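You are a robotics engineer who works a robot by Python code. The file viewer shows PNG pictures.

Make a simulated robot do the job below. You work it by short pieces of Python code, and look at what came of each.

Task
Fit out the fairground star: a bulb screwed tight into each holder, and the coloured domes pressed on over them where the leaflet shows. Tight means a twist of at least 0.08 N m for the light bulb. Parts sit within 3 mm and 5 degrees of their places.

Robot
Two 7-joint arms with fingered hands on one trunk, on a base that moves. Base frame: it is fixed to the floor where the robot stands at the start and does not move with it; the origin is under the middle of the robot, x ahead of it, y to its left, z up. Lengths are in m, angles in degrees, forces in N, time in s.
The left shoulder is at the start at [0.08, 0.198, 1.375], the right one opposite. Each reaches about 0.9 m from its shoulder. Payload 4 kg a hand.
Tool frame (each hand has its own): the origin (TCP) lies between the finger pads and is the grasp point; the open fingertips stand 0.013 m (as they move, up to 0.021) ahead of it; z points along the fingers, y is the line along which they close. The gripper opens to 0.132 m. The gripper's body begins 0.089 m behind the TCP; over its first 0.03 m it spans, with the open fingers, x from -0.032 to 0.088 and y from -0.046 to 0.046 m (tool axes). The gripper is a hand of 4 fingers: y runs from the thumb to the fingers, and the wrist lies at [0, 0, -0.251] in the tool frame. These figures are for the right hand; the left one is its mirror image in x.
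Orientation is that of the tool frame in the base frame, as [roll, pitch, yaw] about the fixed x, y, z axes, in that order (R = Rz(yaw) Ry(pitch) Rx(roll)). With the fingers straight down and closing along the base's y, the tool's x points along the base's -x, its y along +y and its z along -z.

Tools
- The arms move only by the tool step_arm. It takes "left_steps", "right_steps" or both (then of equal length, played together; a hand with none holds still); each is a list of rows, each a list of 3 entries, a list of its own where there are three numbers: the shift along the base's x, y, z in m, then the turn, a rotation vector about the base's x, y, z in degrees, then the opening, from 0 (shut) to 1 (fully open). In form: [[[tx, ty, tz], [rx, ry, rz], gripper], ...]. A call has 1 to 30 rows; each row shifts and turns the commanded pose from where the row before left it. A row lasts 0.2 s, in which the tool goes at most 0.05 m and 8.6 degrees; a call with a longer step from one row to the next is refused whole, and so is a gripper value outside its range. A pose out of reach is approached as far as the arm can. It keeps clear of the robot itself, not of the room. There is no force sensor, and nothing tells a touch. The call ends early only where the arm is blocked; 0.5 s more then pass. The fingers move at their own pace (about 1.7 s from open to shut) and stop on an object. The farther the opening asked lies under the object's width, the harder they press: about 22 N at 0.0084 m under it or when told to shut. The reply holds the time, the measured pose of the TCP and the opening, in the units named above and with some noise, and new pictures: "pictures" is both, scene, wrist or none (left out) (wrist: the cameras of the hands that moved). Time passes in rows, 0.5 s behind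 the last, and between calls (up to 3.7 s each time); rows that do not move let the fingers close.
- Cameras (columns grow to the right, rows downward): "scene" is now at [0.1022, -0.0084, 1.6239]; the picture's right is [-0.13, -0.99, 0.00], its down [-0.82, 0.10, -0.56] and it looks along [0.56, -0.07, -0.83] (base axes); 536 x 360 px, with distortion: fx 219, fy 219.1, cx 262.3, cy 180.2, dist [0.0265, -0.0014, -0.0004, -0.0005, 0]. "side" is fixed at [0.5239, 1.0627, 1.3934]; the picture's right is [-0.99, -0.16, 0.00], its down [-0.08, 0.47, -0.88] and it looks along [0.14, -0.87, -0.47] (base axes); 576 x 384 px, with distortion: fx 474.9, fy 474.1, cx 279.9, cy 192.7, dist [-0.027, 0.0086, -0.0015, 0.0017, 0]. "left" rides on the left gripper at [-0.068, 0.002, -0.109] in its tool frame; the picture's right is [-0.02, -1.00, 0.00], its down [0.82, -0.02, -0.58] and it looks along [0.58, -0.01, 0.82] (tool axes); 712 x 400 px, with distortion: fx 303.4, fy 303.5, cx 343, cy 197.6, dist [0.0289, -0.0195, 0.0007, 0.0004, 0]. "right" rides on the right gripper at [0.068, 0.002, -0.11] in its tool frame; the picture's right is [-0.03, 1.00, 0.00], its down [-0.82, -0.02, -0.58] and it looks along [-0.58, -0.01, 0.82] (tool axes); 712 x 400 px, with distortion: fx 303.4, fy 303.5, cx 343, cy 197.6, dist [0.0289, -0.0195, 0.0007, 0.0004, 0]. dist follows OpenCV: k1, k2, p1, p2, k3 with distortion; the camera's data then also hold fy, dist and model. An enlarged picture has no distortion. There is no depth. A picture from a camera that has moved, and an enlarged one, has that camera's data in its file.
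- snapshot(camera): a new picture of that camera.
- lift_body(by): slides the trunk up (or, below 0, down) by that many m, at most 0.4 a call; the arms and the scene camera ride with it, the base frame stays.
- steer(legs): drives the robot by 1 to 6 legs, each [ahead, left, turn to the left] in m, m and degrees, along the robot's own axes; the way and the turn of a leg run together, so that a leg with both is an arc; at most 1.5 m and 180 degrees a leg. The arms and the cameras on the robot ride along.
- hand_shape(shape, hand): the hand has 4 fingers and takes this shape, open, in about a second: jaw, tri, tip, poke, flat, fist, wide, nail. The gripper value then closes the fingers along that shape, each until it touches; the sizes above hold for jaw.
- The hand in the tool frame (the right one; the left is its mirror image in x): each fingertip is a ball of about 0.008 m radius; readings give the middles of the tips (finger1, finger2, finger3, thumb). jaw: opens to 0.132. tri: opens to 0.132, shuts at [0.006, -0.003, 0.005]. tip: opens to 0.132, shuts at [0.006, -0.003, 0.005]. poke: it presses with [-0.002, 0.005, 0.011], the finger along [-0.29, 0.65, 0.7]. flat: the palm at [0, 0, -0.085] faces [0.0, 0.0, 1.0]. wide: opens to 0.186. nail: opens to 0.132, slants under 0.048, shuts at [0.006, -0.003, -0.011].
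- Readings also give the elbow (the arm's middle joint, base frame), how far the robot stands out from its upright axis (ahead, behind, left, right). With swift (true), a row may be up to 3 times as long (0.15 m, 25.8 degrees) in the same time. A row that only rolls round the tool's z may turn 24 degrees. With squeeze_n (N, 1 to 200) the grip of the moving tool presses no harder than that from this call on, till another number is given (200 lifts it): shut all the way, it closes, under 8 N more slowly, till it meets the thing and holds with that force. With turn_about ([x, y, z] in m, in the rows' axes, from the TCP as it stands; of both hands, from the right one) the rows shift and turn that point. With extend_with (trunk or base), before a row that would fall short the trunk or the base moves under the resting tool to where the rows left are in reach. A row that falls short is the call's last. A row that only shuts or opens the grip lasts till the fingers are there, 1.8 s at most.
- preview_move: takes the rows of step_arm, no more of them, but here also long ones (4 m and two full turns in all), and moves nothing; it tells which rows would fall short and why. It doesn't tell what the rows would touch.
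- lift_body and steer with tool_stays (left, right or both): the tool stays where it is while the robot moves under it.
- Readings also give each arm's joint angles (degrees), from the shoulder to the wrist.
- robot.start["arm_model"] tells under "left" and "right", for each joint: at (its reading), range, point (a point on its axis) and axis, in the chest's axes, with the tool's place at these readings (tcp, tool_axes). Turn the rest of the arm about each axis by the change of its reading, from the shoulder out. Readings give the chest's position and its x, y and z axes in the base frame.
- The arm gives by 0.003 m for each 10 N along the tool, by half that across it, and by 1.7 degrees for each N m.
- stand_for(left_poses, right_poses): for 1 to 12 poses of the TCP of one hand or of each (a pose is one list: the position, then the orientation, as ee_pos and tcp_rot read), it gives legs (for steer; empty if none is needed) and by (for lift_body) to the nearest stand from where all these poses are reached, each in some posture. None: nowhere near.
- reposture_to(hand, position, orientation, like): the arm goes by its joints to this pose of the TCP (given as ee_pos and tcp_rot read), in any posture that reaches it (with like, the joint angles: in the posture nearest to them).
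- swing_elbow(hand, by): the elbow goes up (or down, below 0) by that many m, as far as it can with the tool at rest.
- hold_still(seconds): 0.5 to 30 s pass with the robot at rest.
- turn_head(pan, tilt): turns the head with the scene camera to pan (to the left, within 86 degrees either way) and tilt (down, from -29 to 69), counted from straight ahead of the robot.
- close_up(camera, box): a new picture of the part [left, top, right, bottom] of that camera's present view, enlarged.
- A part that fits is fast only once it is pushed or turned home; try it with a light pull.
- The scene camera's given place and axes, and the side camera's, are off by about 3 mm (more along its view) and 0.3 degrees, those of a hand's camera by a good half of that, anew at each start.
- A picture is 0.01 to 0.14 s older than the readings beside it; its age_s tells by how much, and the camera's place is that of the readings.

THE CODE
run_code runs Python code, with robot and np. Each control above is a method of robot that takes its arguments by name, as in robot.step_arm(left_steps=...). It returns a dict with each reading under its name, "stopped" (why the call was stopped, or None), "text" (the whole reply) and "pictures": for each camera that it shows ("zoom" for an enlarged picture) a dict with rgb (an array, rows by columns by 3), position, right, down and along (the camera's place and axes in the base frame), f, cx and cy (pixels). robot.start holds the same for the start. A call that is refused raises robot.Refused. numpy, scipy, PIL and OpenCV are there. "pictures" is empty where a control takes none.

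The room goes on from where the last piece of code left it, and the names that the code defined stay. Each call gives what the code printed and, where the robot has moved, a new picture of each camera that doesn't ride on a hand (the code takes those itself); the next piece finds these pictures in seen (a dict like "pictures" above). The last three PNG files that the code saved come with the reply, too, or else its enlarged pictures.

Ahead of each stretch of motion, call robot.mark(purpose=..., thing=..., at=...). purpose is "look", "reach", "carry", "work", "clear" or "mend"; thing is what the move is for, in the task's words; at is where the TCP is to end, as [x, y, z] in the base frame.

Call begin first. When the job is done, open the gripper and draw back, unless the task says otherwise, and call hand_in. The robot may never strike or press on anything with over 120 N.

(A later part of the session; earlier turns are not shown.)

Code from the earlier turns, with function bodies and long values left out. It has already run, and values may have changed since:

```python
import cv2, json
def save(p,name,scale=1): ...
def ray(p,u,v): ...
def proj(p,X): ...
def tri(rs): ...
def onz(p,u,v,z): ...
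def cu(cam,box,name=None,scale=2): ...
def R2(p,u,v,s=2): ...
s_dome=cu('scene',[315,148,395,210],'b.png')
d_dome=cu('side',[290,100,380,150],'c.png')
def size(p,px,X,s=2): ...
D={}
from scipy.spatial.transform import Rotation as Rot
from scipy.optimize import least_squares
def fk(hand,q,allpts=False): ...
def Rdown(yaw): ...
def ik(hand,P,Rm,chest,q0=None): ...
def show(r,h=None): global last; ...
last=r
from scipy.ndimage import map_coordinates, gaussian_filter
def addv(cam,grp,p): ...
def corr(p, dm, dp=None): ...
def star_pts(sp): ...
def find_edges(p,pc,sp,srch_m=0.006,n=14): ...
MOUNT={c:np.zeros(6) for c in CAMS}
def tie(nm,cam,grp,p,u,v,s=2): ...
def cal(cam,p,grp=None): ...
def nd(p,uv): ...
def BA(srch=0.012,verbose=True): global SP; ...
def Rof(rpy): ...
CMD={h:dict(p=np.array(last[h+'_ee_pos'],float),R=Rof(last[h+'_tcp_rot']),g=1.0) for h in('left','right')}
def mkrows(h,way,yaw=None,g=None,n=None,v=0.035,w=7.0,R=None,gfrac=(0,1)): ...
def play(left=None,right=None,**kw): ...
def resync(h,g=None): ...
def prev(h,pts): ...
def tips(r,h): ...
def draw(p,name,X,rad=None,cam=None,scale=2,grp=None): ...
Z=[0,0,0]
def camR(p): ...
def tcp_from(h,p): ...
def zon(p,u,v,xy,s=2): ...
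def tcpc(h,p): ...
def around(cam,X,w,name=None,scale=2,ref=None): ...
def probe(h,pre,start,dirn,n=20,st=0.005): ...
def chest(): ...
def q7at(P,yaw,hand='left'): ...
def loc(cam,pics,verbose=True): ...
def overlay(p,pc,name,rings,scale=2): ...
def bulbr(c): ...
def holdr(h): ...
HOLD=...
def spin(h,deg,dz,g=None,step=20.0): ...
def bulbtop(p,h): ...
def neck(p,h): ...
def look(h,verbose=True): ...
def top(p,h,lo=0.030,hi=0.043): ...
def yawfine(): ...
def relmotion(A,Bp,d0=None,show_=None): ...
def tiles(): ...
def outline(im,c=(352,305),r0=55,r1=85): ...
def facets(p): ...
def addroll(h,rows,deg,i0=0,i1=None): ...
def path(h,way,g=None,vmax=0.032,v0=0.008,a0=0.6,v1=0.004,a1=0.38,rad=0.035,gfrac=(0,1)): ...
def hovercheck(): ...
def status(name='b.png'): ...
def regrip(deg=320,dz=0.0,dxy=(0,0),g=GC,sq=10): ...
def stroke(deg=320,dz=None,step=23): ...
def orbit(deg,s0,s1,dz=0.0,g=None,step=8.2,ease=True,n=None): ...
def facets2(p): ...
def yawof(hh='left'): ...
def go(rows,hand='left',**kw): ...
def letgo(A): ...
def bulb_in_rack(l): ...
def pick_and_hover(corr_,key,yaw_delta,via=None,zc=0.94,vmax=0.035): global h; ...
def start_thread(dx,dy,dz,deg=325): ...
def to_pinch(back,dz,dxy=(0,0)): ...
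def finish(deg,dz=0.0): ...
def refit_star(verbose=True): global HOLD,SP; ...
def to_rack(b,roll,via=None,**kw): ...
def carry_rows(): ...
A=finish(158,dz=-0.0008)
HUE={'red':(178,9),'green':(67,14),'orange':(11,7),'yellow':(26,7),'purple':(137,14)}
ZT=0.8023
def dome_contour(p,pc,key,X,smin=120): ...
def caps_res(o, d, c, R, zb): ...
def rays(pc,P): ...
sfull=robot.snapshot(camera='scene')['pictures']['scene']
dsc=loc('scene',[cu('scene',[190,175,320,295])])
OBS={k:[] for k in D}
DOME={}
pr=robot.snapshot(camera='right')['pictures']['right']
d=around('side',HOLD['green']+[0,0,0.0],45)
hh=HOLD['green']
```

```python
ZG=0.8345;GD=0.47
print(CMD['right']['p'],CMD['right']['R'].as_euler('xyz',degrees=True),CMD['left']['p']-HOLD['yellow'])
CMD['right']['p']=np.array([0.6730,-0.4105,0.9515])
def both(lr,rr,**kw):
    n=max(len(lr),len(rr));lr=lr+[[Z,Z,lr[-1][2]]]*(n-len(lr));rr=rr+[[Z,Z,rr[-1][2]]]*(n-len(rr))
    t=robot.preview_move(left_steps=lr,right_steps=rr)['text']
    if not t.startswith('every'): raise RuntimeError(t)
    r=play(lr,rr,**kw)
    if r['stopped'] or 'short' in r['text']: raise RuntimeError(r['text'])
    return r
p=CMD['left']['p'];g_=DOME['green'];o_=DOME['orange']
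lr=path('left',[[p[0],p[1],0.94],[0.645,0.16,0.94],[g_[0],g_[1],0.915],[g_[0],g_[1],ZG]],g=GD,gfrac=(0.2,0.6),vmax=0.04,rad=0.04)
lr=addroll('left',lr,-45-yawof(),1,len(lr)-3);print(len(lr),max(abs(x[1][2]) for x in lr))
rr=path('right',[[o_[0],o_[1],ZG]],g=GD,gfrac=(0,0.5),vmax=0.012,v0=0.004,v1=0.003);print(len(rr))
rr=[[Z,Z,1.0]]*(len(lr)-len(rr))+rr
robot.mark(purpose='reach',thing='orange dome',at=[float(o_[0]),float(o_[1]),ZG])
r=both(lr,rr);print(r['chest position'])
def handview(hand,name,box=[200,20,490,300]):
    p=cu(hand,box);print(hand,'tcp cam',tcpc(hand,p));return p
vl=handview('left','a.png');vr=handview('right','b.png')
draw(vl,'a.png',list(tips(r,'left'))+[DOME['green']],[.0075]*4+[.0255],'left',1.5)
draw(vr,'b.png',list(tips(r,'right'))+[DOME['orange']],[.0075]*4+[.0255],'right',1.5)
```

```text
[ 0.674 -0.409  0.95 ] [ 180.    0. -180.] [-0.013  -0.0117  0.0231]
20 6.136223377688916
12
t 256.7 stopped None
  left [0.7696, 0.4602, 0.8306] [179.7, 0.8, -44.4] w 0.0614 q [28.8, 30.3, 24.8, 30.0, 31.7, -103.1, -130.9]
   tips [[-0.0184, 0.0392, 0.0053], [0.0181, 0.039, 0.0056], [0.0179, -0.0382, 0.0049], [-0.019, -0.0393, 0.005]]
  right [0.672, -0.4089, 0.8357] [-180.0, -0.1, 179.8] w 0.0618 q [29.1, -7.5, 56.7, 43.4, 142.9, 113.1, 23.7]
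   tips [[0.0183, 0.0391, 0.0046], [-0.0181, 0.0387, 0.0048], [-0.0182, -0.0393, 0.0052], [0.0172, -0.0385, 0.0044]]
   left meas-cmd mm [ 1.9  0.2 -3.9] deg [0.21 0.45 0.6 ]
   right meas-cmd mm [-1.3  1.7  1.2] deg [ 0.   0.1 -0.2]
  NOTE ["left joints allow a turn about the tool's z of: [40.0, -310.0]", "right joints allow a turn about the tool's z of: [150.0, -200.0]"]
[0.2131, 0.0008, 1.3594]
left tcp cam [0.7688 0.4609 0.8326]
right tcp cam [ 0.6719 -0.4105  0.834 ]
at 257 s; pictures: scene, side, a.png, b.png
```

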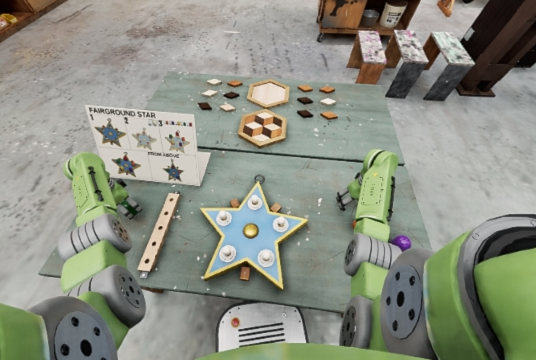

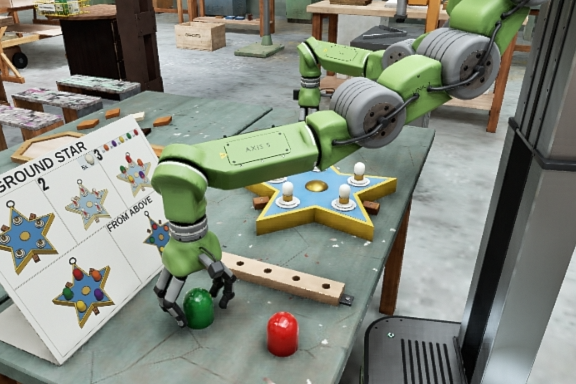

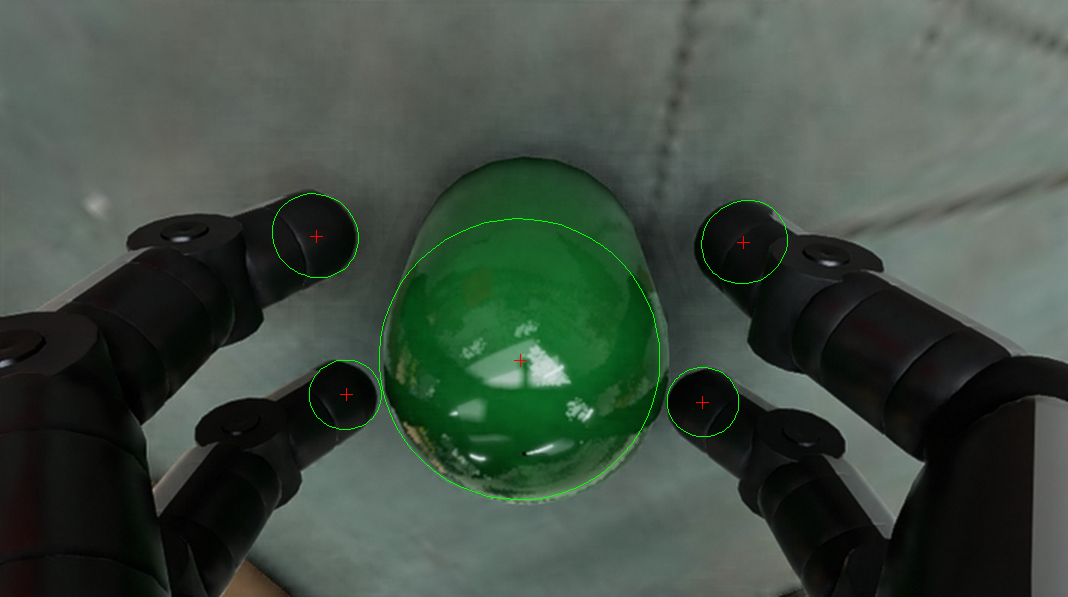

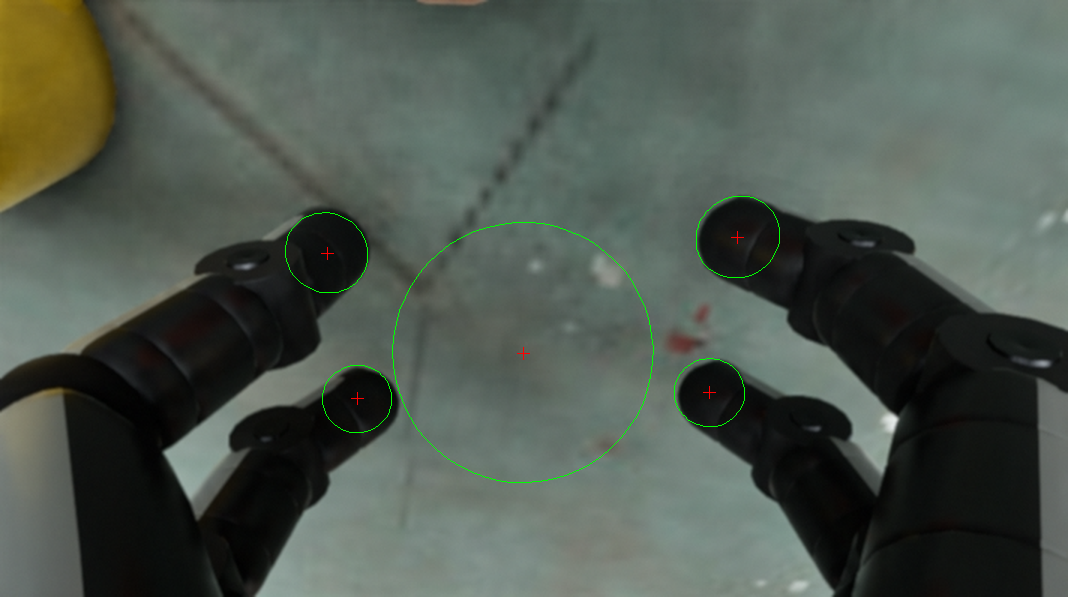

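```python
pr2=robot.snapshot(camera='right')['pictures']['right'];save(pr2,'a.png',1.5)
_=cu('scene',[300,140,450,270],'b.png',2)
_=cu('side',[270,70,420,170],'c.png',2)
print(r['text'])
```

```text
t: 256.7
left_ee_pos: [0.7696, 0.4602, 0.8306]
left_tcp_rot: [179.7, 0.8, -44.4]
left_width: 0.0614
left_shape: tri
left_fingertips: [[-0.0184, 0.0392, 0.0053], [0.0181, 0.039, 0.0056], [0.0179, -0.0382, 0.0049], [-0.019, -0.0393, 0.005]]
left_joint angles: [28.8, 30.3, 24.8, 30.0, 31.7, -103.1, -130.9]
left_elbow: [0.5065, 0.316, 1.1481]
right_ee_pos: [0.672, -0.4089, 0.8357]
right_tcp_rot: [-180.0, -0.1, 179.8]
right_width: 0.0618
right_shape: jaw
right_fingertips: [[0.0183, 0.0391, 0.0046], [-0.0181, 0.0387, 0.0048], [-0.0182, -0.0393, 0.0052], [0.0172, -0.0385, 0.0044]]
right_joint angles: [29.1, -7.5, 56.7, 43.4, 142.9, 113.1, 23.7]
right_elbow: [0.4041, -0.256, 1.1085]
left joints allow a turn about the tool's z of: [40.0, -310.0]
right joints allow a turn about the tool's z of: [150.0, -200.0]
trunk travel left (down, up): [-0.77, 0.07]
robot x, y, heading: [0.2148, 0.0002, 0.0]
stands out: [0.626, 0.275, 0.532, 0.48]
chest position: [0.2131, 0.0008, 1.3594]
chest axes: [[1.0, -0.0018, -0.0025], [0.0018, 1.0, -0.0002], [0.0025, 0.0002, 1.0]]
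head pan, tilt: [-7.3, 55.9]
at 257 s; pictures: a.png, b.png, c.png
```

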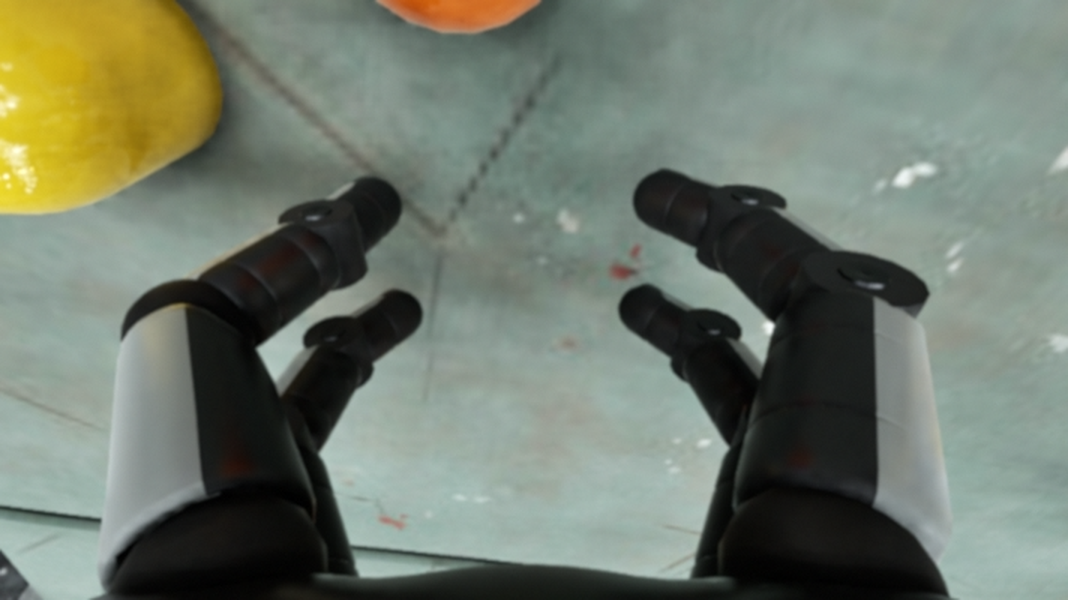

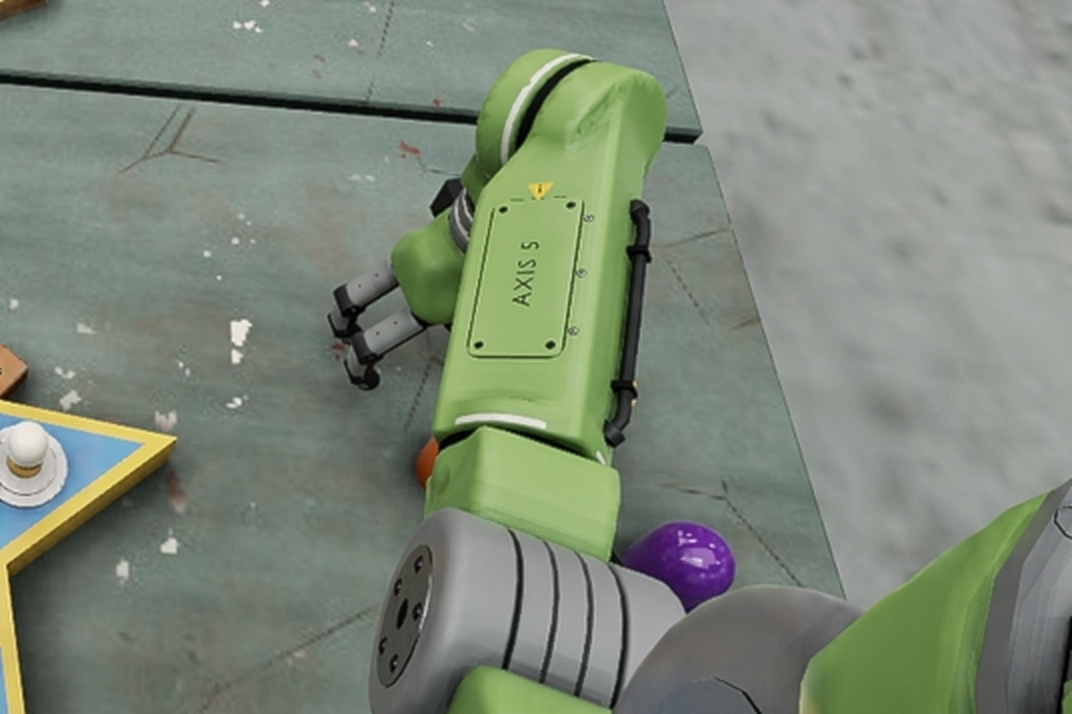

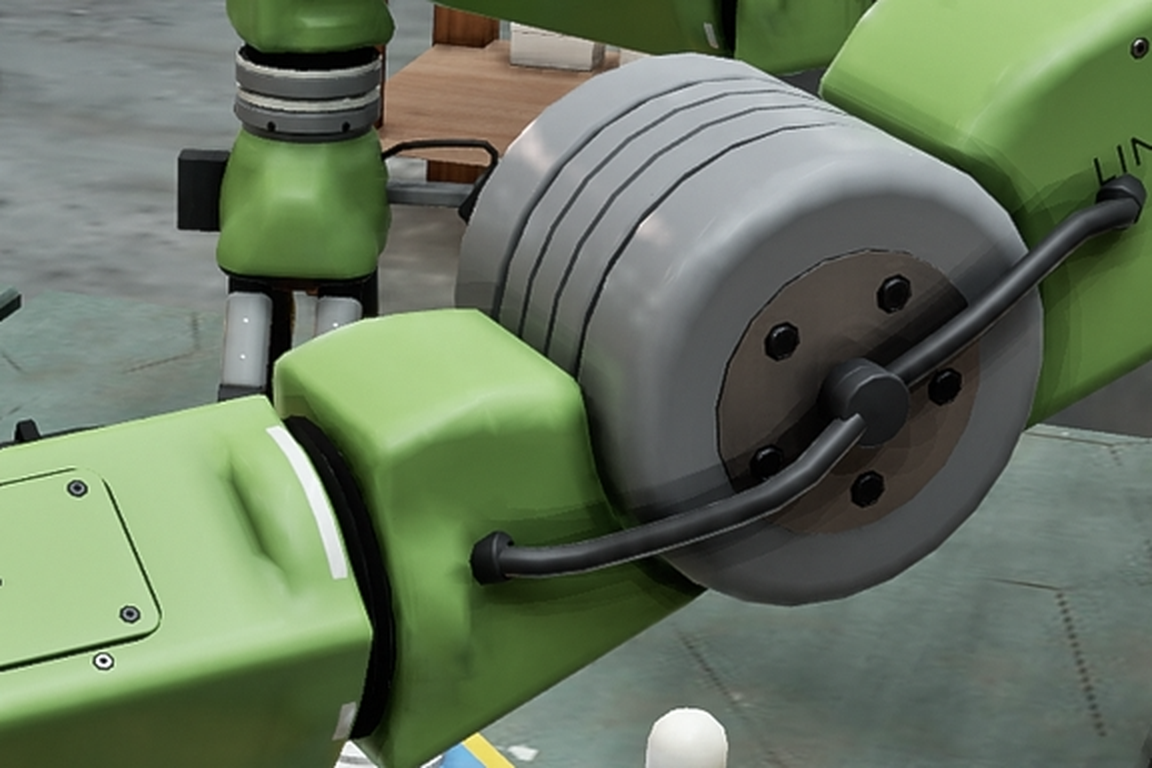

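```python
zo=cu('right',[227,0,387,90],'a.png',1.5)
so=cu('scene',[345,205,385,245],'b.png',2)
pc=cal('right',zo);P=dome_contour(zo,pc,'orange',None,smin=100)
for z in(ZT,0.828,0.84):
    W=np.array([onz(pc,u,v,z) for u,v in P]);s=least_squares(lambda x:np.hypot(W[:,0]-x[0],W[:,1]-x[1])-x[2],[0.59,-0.42,0.025]);print(z,s.x,np.abs(s.fun).max())
pcs=cal('scene',so);P2=dome_contour(so,pcs,'orange',None,smin=140)
W=np.array([onz(pcs,u,v,ZT) for u,v in P2]);print(W[np.argmax(W[:,1])],W.min(0),W.max(0))
```

```text
0.8023 [ 0.5805 -0.421   0.036 ] 0.0002571002453751886
0.828 [ 0.5847 -0.4185  0.0296] 0.00021120743102308326
0.84 [ 0.5866 -0.4173  0.0266] 0.0001897791007247386
[ 0.5833 -0.3932  0.8023] [ 0.5781 -0.4156  0.8023] [ 0.6137 -0.3932  0.8023]
at 257 s; pictures: a.png, b.png
```

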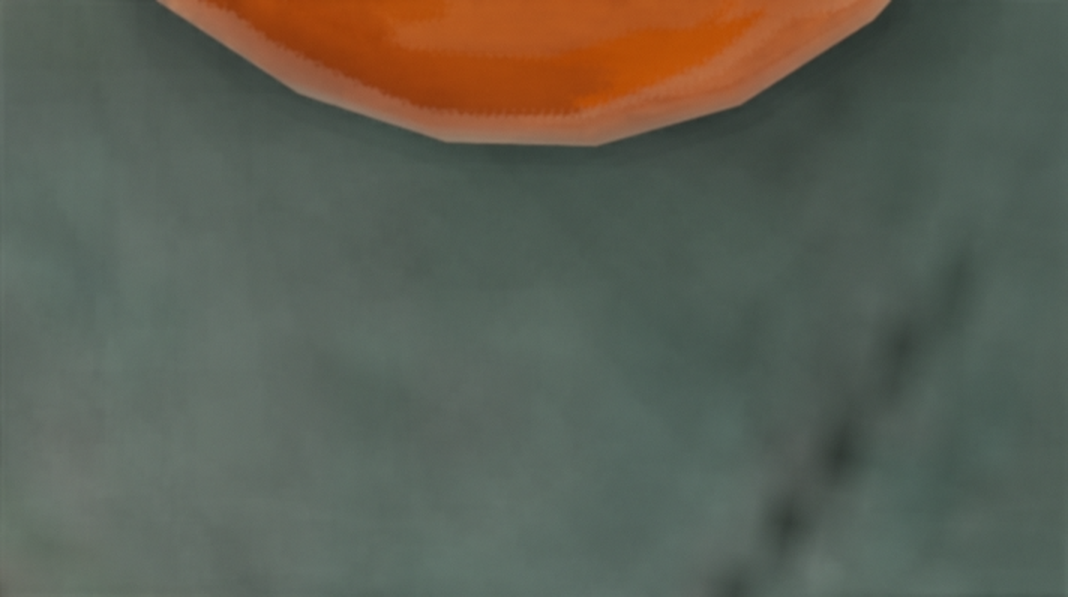

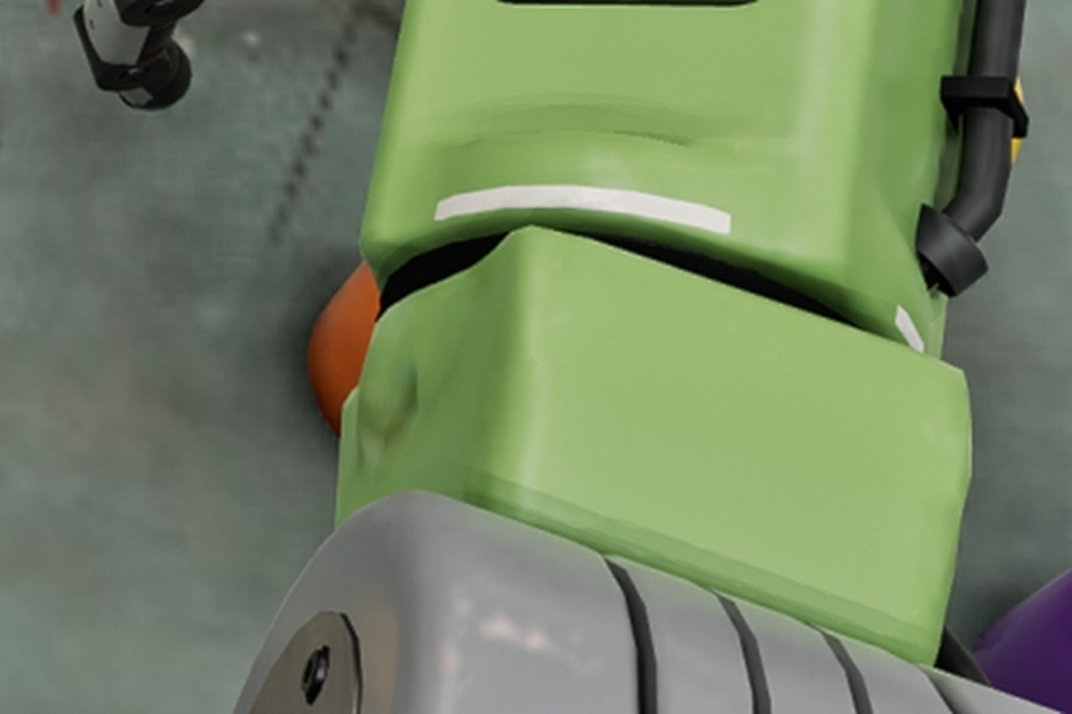

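```python
DOME['orange']=np.array([0.5873,-0.4180,0.8397]);o_=DOME['orange']
CMD['right']['p']=np.array([0.6722,-0.4100,0.8347])
robot.mark(purpose='mend',thing='orange dome',at=[float(o_[0]),float(o_[1]),ZG])
rr=path('right',[[0.648,o_[1],ZG],[o_[0],o_[1],ZG]],vmax=0.016,v0=0.005,v1=0.004,g=0.5,gfrac=(0,0.3));print(len(rr))
lr=[[[-0.0004,0.0,0.0008],Z,0.4],[Z,Z,0.33],[Z,Z,0.0]]
r=both(lr,rr,squeeze_n=18)
vl=handview('left','a.png');vr=handview('right','b.png')
draw(vl,'a.png',list(tips(r,'left'))+[DOME['green']],[.0075]*4+[.0255],'left',1.5)
draw(vr,'b.png',list(tips(r,'right'))+[DOME['orange']],[.0075]*4+[.0255],'right',1.5)
```

```text
8
t 259.4 stopped None
  left [0.7667, 0.4591, 0.8333] [179.7, 0.8, -44.4] w 0.034 q [28.7, 29.9, 25.2, 30.2, 31.9, -103.4, -130.7]
   tips [[-0.0186, 0.0244, 0.0057], [0.0178, 0.0248, 0.0053], [0.0184, -0.0241, 0.0038], [-0.0196, -0.0239, 0.0043]]
  right [0.5879, -0.417, 0.8343] [-180.0, -0.1, 179.8] w 0.0652 q [36.7, -25.8, 64.8, 55.1, 141.6, 115.6, 14.9]
   tips [[0.0185, 0.041, 0.0045], [-0.0177, 0.0416, 0.0054], [-0.0178, -0.0408, 0.0048], [0.0177, -0.0417, 0.0048]]
   left meas-cmd mm [-0.6 -0.9 -2. ] deg [0.21 0.45 0.6 ]
   right meas-cmd mm [ 0.6  1.  -0.2] deg [ 0.   0.1 -0.2]
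  NOTE ["left joints allow a turn about the tool's z of: [40.0, -310.0]", "right joints allow a turn about the tool's z of: [160.0, -190.0]"]
left tcp cam [0.7674 0.4596 0.8329]
right tcp cam [ 0.5852 -0.4177  0.8349]
at 259 s; pictures: scene, side, a.png, b.png
```

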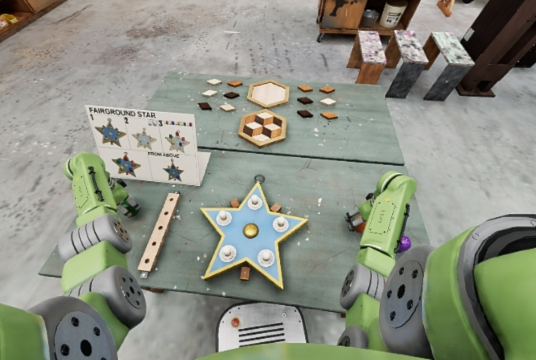

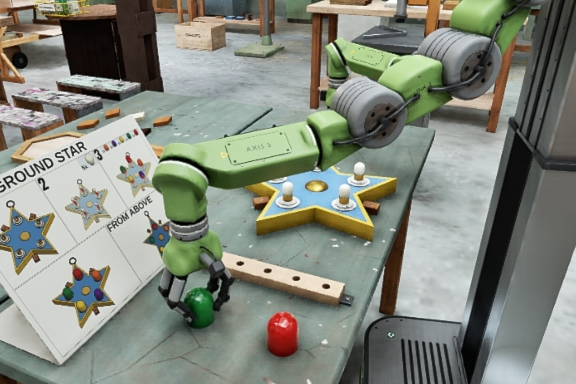

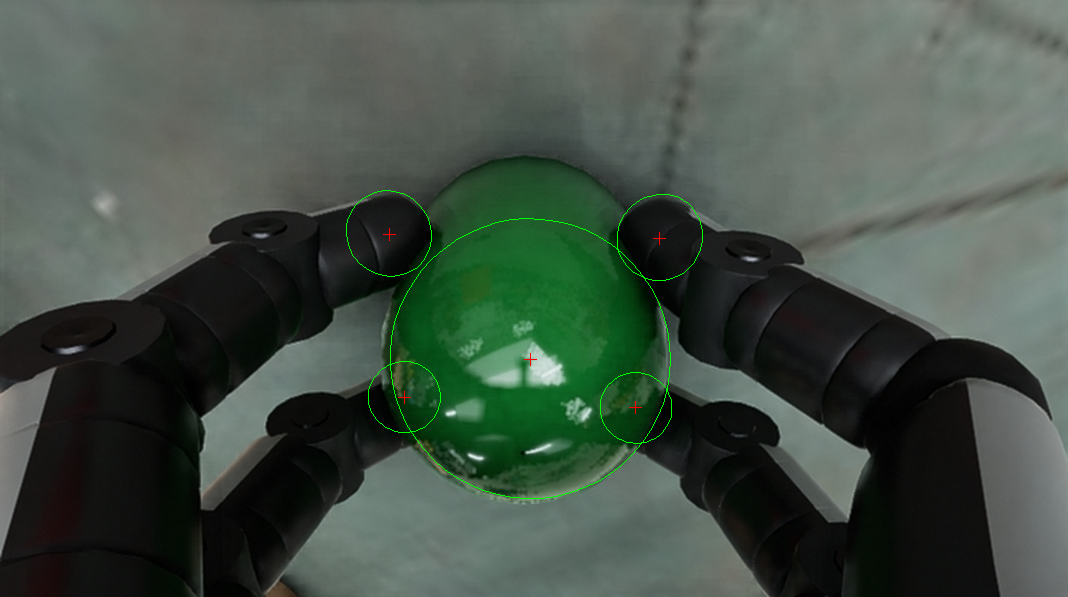

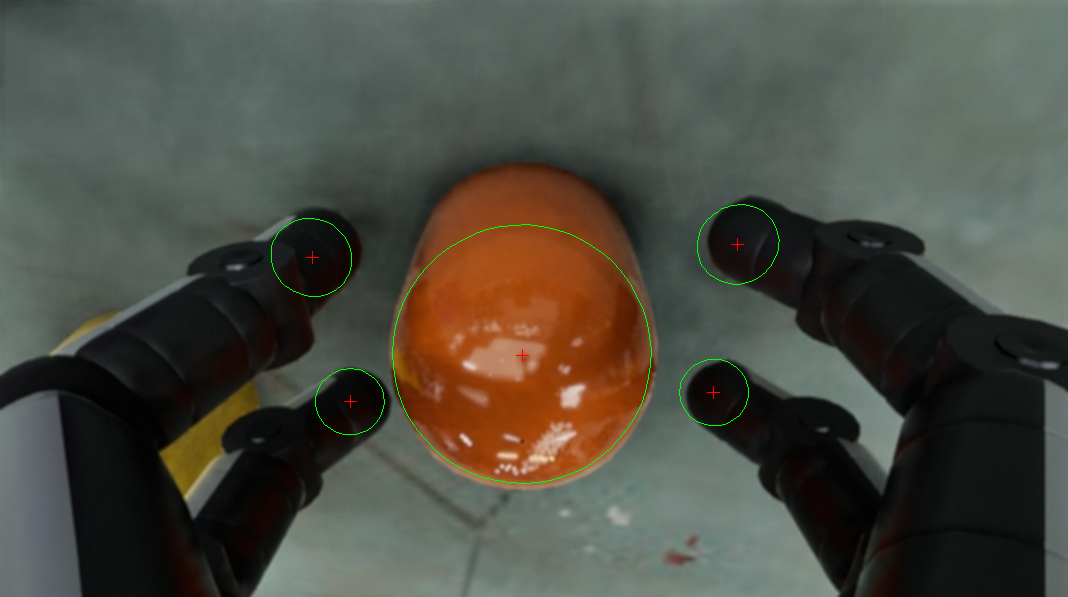

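```python
h=HOLD['green'];p=CMD['left']['p']
robot.mark(purpose='carry',thing='green dome',at=[float(h[0]),float(h[1]),0.878])
lr=path('left',[[p[0],p[1],0.92],[h[0],h[1],0.955],[h[0],h[1],0.8885]],vmax=0.04,v0=0.007,v1=0.004,a1=0.38,rad=0.03)
rr=[[[0.001,-0.002,0],Z,0.42],[Z,Z,0.34],[Z,Z,0.0]]
r=both(lr,rr,squeeze_n=18);print(len(lr),r['chest position'])
ZP=0.8471
def domecheck(hand,zb):
    pl=robot.snapshot(camera=hand)['pictures'][hand];pics=[pl,cu(hand,[0,0,356,200]),cu(hand,[356,0,712,200])];d=loc(hand,pics);t=tcpc(hand,corr(pl,np.zeros(6),d))
    print(hand,'vis tcp rel holder mm',np.round((t-h)*1000,1),'z',round(t[2],4))
    ring=lambda z,r_=0.0257,c=(255,0,0):([h[0],h[1],z],r_,c)
    v=cu(hand,[215,30,475,270]);q=corr(v,MOUNT[hand],d);zb_=t[2]-zb
    overlay(v,q,'a.png',[ring(zb_),ring(zb_+0.0374),ring(ZP-0.001,0.0288,(0,255,0))],1.5)
    ds=around('side',h+[0,0,0.008],62);overlay(ds,cal('side',ds),'b.png',[ring(zb_),ring(zb_+0.0374),ring(0.8422,0.0288,(0,255,0))],2);print('ring z',round(zb_,4))
    return t
t=domecheck('left',0.0312)
```

```text
t 264.1 stopped None
  left [0.6677, 0.0904, 0.8861] [179.8, 0.8, -44.4] w 0.034 q [-15.9, -23.1, 72.5, 49.3, 42.7, -123.3, -75.7]
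   tips [[-0.0186, 0.0244, 0.0057], [0.0178, 0.0248, 0.0053], [0.0184, -0.0241, 0.0038], [-0.0196, -0.0239, 0.0043]]
  right [0.5864, -0.42, 0.8338] [-180.0, -0.1, 179.8] w 0.0342 q [36.7, -24.8, 64.0, 54.1, 142.2, 114.3, 15.5]
   tips [[0.0176, 0.0259, 0.005], [-0.0179, 0.0253, 0.005], [-0.0184, -0.0228, 0.0054], [0.019, -0.024, 0.0049]]
   left meas-cmd mm [ 1.5 -1.5 -2.4] deg [0.28 0.38 0.6 ]
   right meas-cmd mm [-1.9  0.  -0.7] deg [ 0.   0.1 -0.2]
  NOTE ["left joints allow a turn about the tool's z of: [110.0, -250.0]", "right joints allow a turn about the tool's z of: [160.0, -190.0]"]
18 [0.2134, -0.0012, 1.3646]
loc left n 86 rms mm 0.06 [ 0.87  0.76 -1.88] [-0.14 -0.   -0.05]
left vis tcp rel holder mm [ 0.3 -0.8 21.9] z 0.8874
ring z 0.8562
at 264 s; pictures: scene, side, a.png, b.png
```

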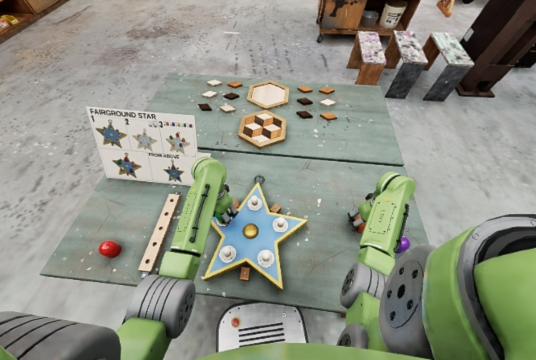

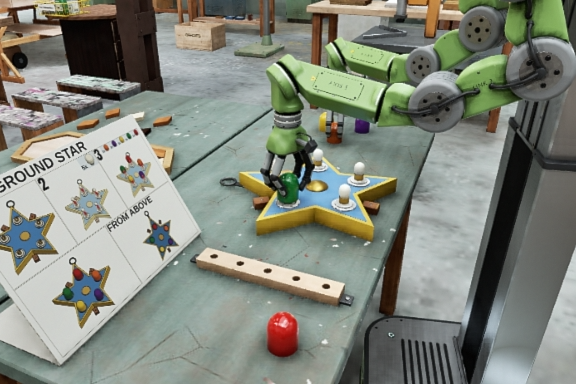

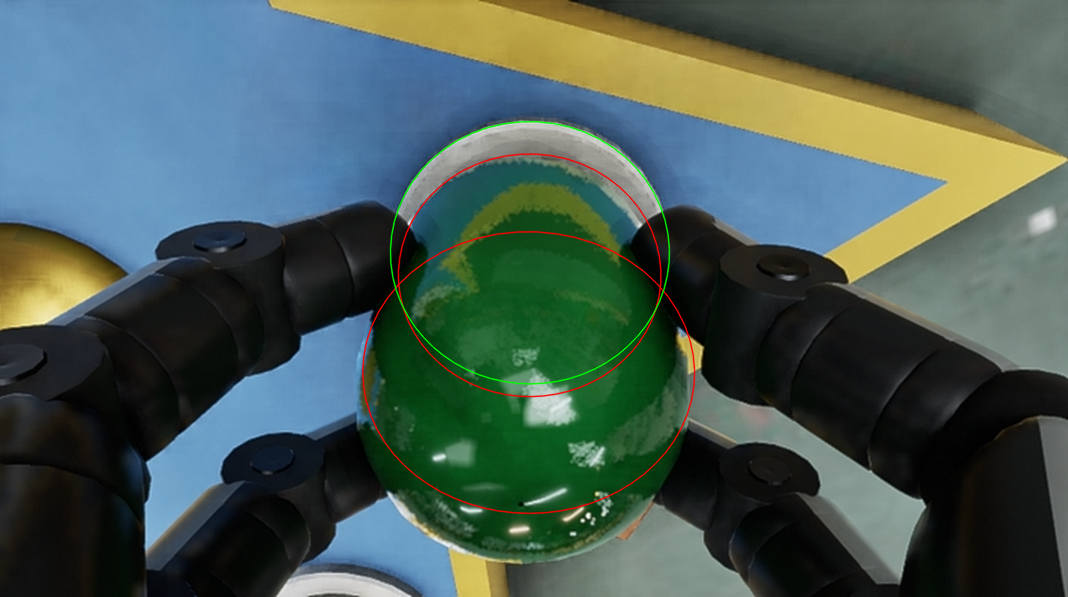

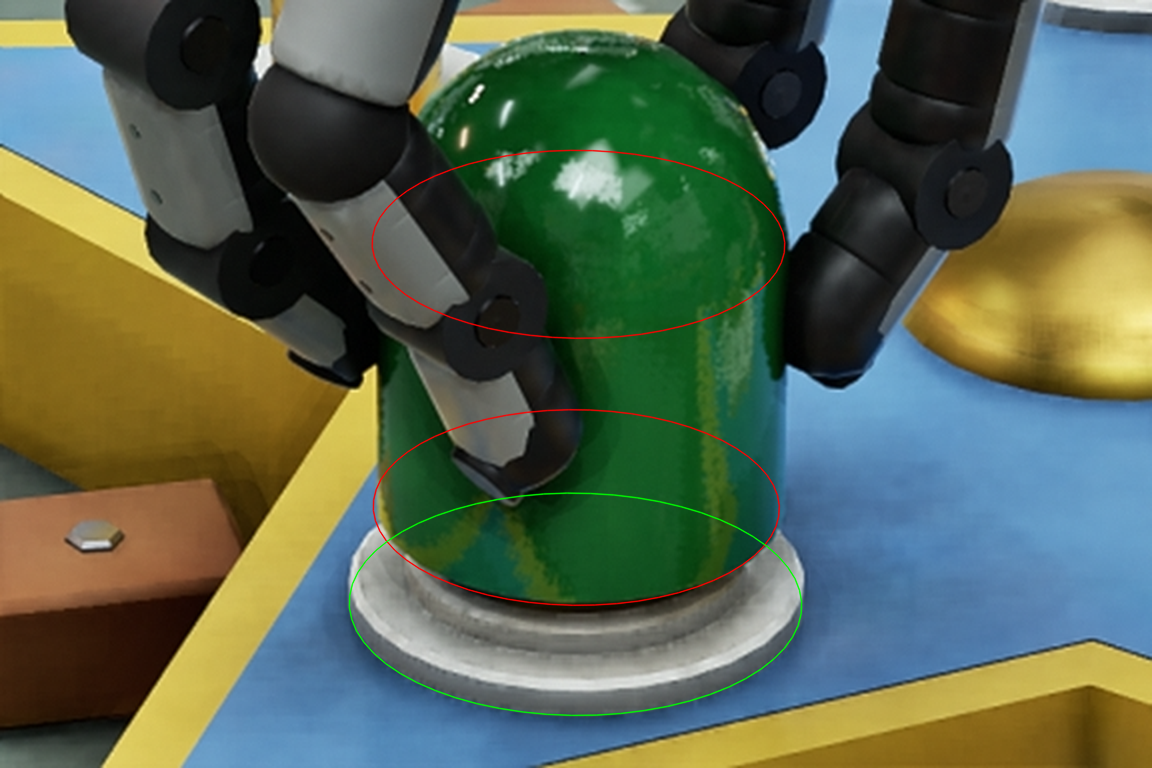

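```python
robot.mark(purpose='work',thing='green dome',at=[float(h[0]),float(h[1]),0.878])
rows=[[[0.0006,0.0005,-0.002],Z,0.0],[[0,0,-0.003],Z,0.0],[[0,0,-0.003],Z,0.0],[[0,0,-0.003],Z,0.0],[[0,0,-0.0025],Z,0.0],[[0,0,-0.0015],Z,0.0]]
go(rows)
t=domecheck('left',0.0312)
def rimview(name='c.png',w=48):
    ds=around('side',h+[0,0,-0.008],w);overlay(ds,cal('side',ds),name,[([h[0],h[1],ZP],0.0256,(255,0,0))],2)
    pc=cal('side',ds);rgb=np.asarray(ds['rgb'],float);v=np.array(pc['position'])-h;v[2]=0;v/=np.linalg.norm(v);out=[]
    for a in(-50,-25,0,25,50):
        u=Rot.from_euler('z',a,degrees=True).apply(v);zs=np.arange(ZP-0.002,ZP+0.008,0.00005)
        uv=proj(pc,np.array([h[0],h[1],0])+u*0.0255+zs[:,None]*[0,0,1]);o=np.array([map_coordinates(rgb[...,c],[uv[:,1],uv[:,0]],order=1) for c in range(3)])
        gr=np.gradient(gaussian_filter(o.min(0),3));out.append(round(float(zs[np.argmin(gr)]-ZP)*1000,2))
    print('rim height over the plate, mm',out)
rimview()
```

```text
t 265.7 stopped None
  left [0.6681, 0.0914, 0.875] [179.9, 0.5, -44.4] w 0.0345 q [-15.6, -22.2, 70.4, 49.2, 41.4, -121.1, -77.3]
   tips [[-0.0181, 0.0244, 0.0043], [0.0178, 0.0248, 0.0053], [0.0184, -0.0241, 0.0038], [-0.0196, -0.0239, 0.0043]]
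   left meas-cmd mm [ 1.3 -1.   1.5] deg [0.14 0.09 0.6 ]
  NOTE ["left joints allow a turn about the tool's z of: [100.0, -250.0]"]
loc left n 83 rms mm 0.05 [-0.3  1.1 -1.1] [-0.23 -0.07  0.06]
left vis tcp rel holder mm [ 0.6  0.6 12.1] z 0.8776
ring z 0.8464
rim height over the plate, mm [-0.45, -0.35, -0.35, -0.55, -0.6]
at 266 s; pictures: scene, side, a.png, b.png, c.png
```

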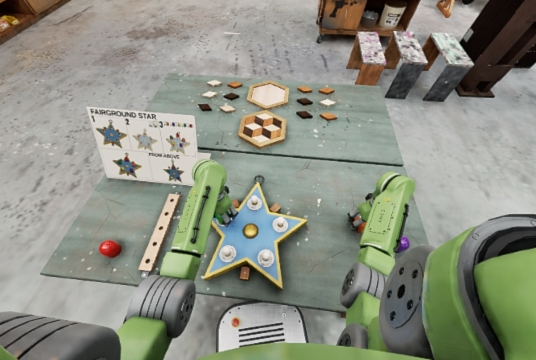

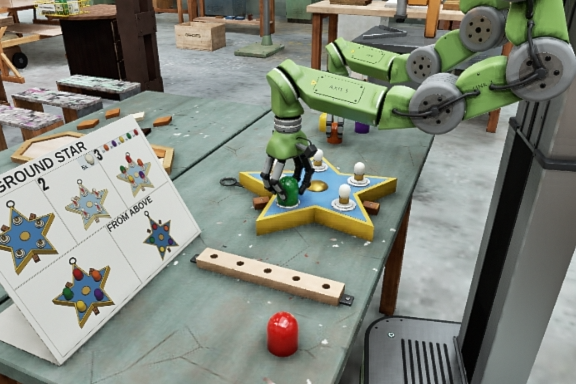

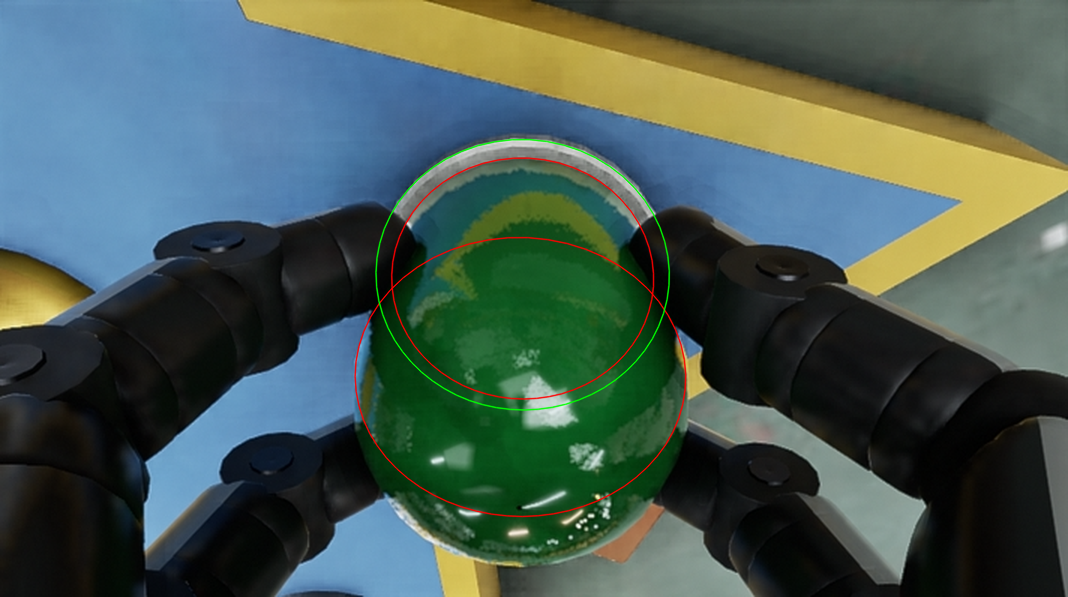

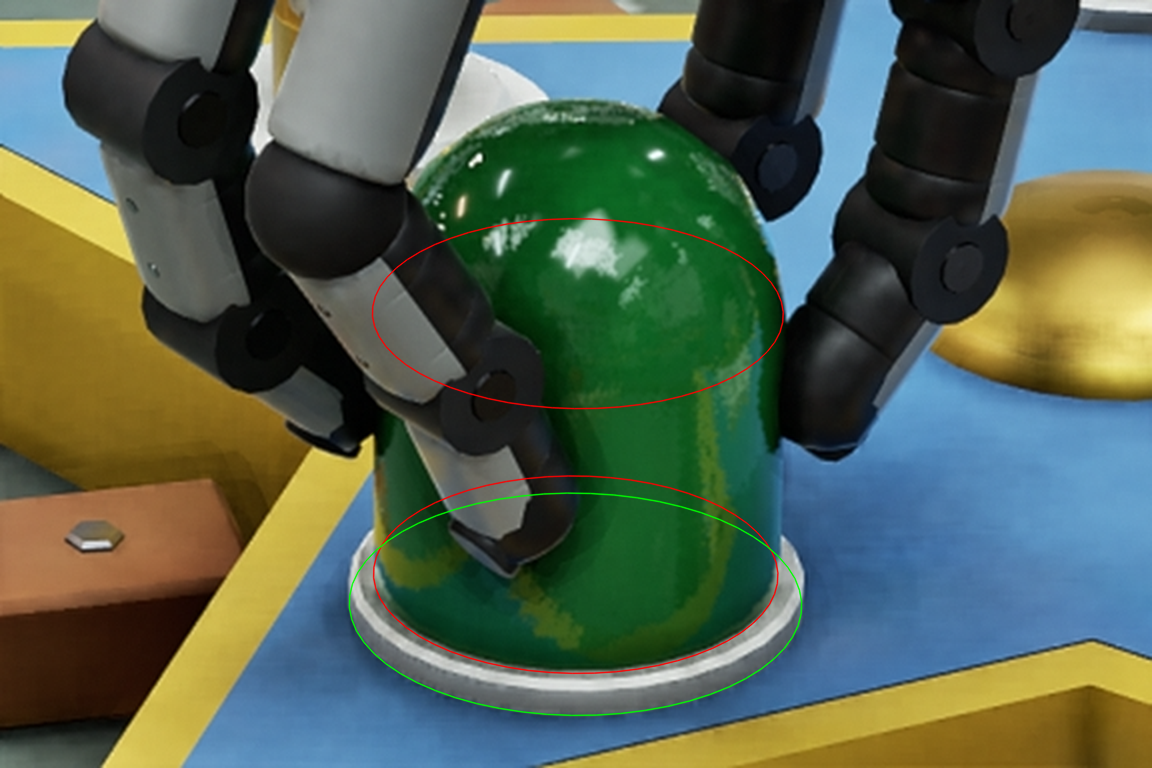

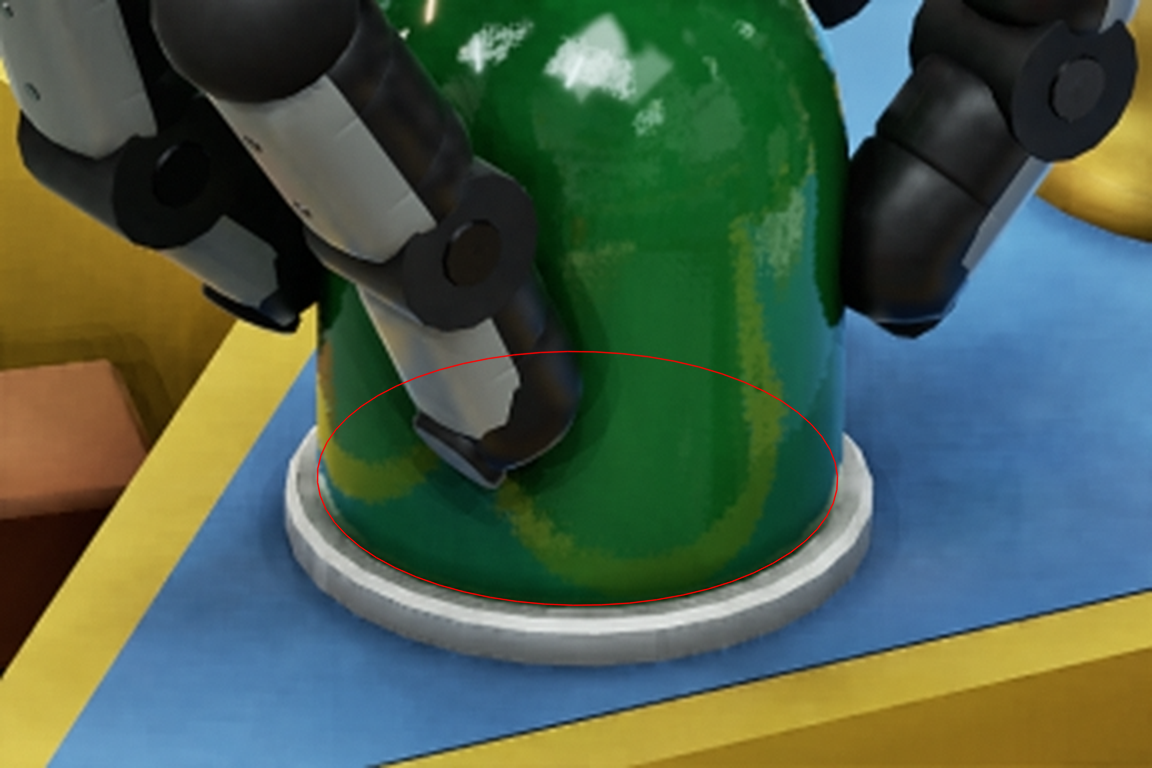

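```python
go([[[0,0,0.003],Z,0.0],[[0,0,0.0025],Z,0.0],[[0,0,0.0012],Z,0.0]])
t=domecheck('left',0.0312);rimview()
```

```text
t 266.8 stopped None
  left [0.6676, 0.0923, 0.8773] [179.8, 0.9, -44.5] w 0.0345 q [-15.7, -22.7, 71.0, 49.3, 41.7, -121.7, -76.8]
   tips [[-0.0181, 0.0244, 0.0043], [0.0178, 0.0248, 0.0053], [0.0184, -0.0241, 0.0038], [-0.0196, -0.0239, 0.0043]]
   left meas-cmd mm [ 0.8 -0.1 -2.9] deg [0.35 0.45 0.5 ]
  NOTE ["left joints allow a turn about the tool's z of: [100.0, -250.0]"]
loc left n 84 rms mm 0.06 [-0.4  -0.27 -0.53] [-0.1  -0.09  0.04]
left vis tcp rel holder mm [ 0.5  0.6 12.8] z 0.8783
ring z 0.8471
rim height over the plate, mm [-0.35, -0.35, -0.35, -0.55, -0.55]
at 267 s; pictures: scene, side, a.png, b.png, c.png
```

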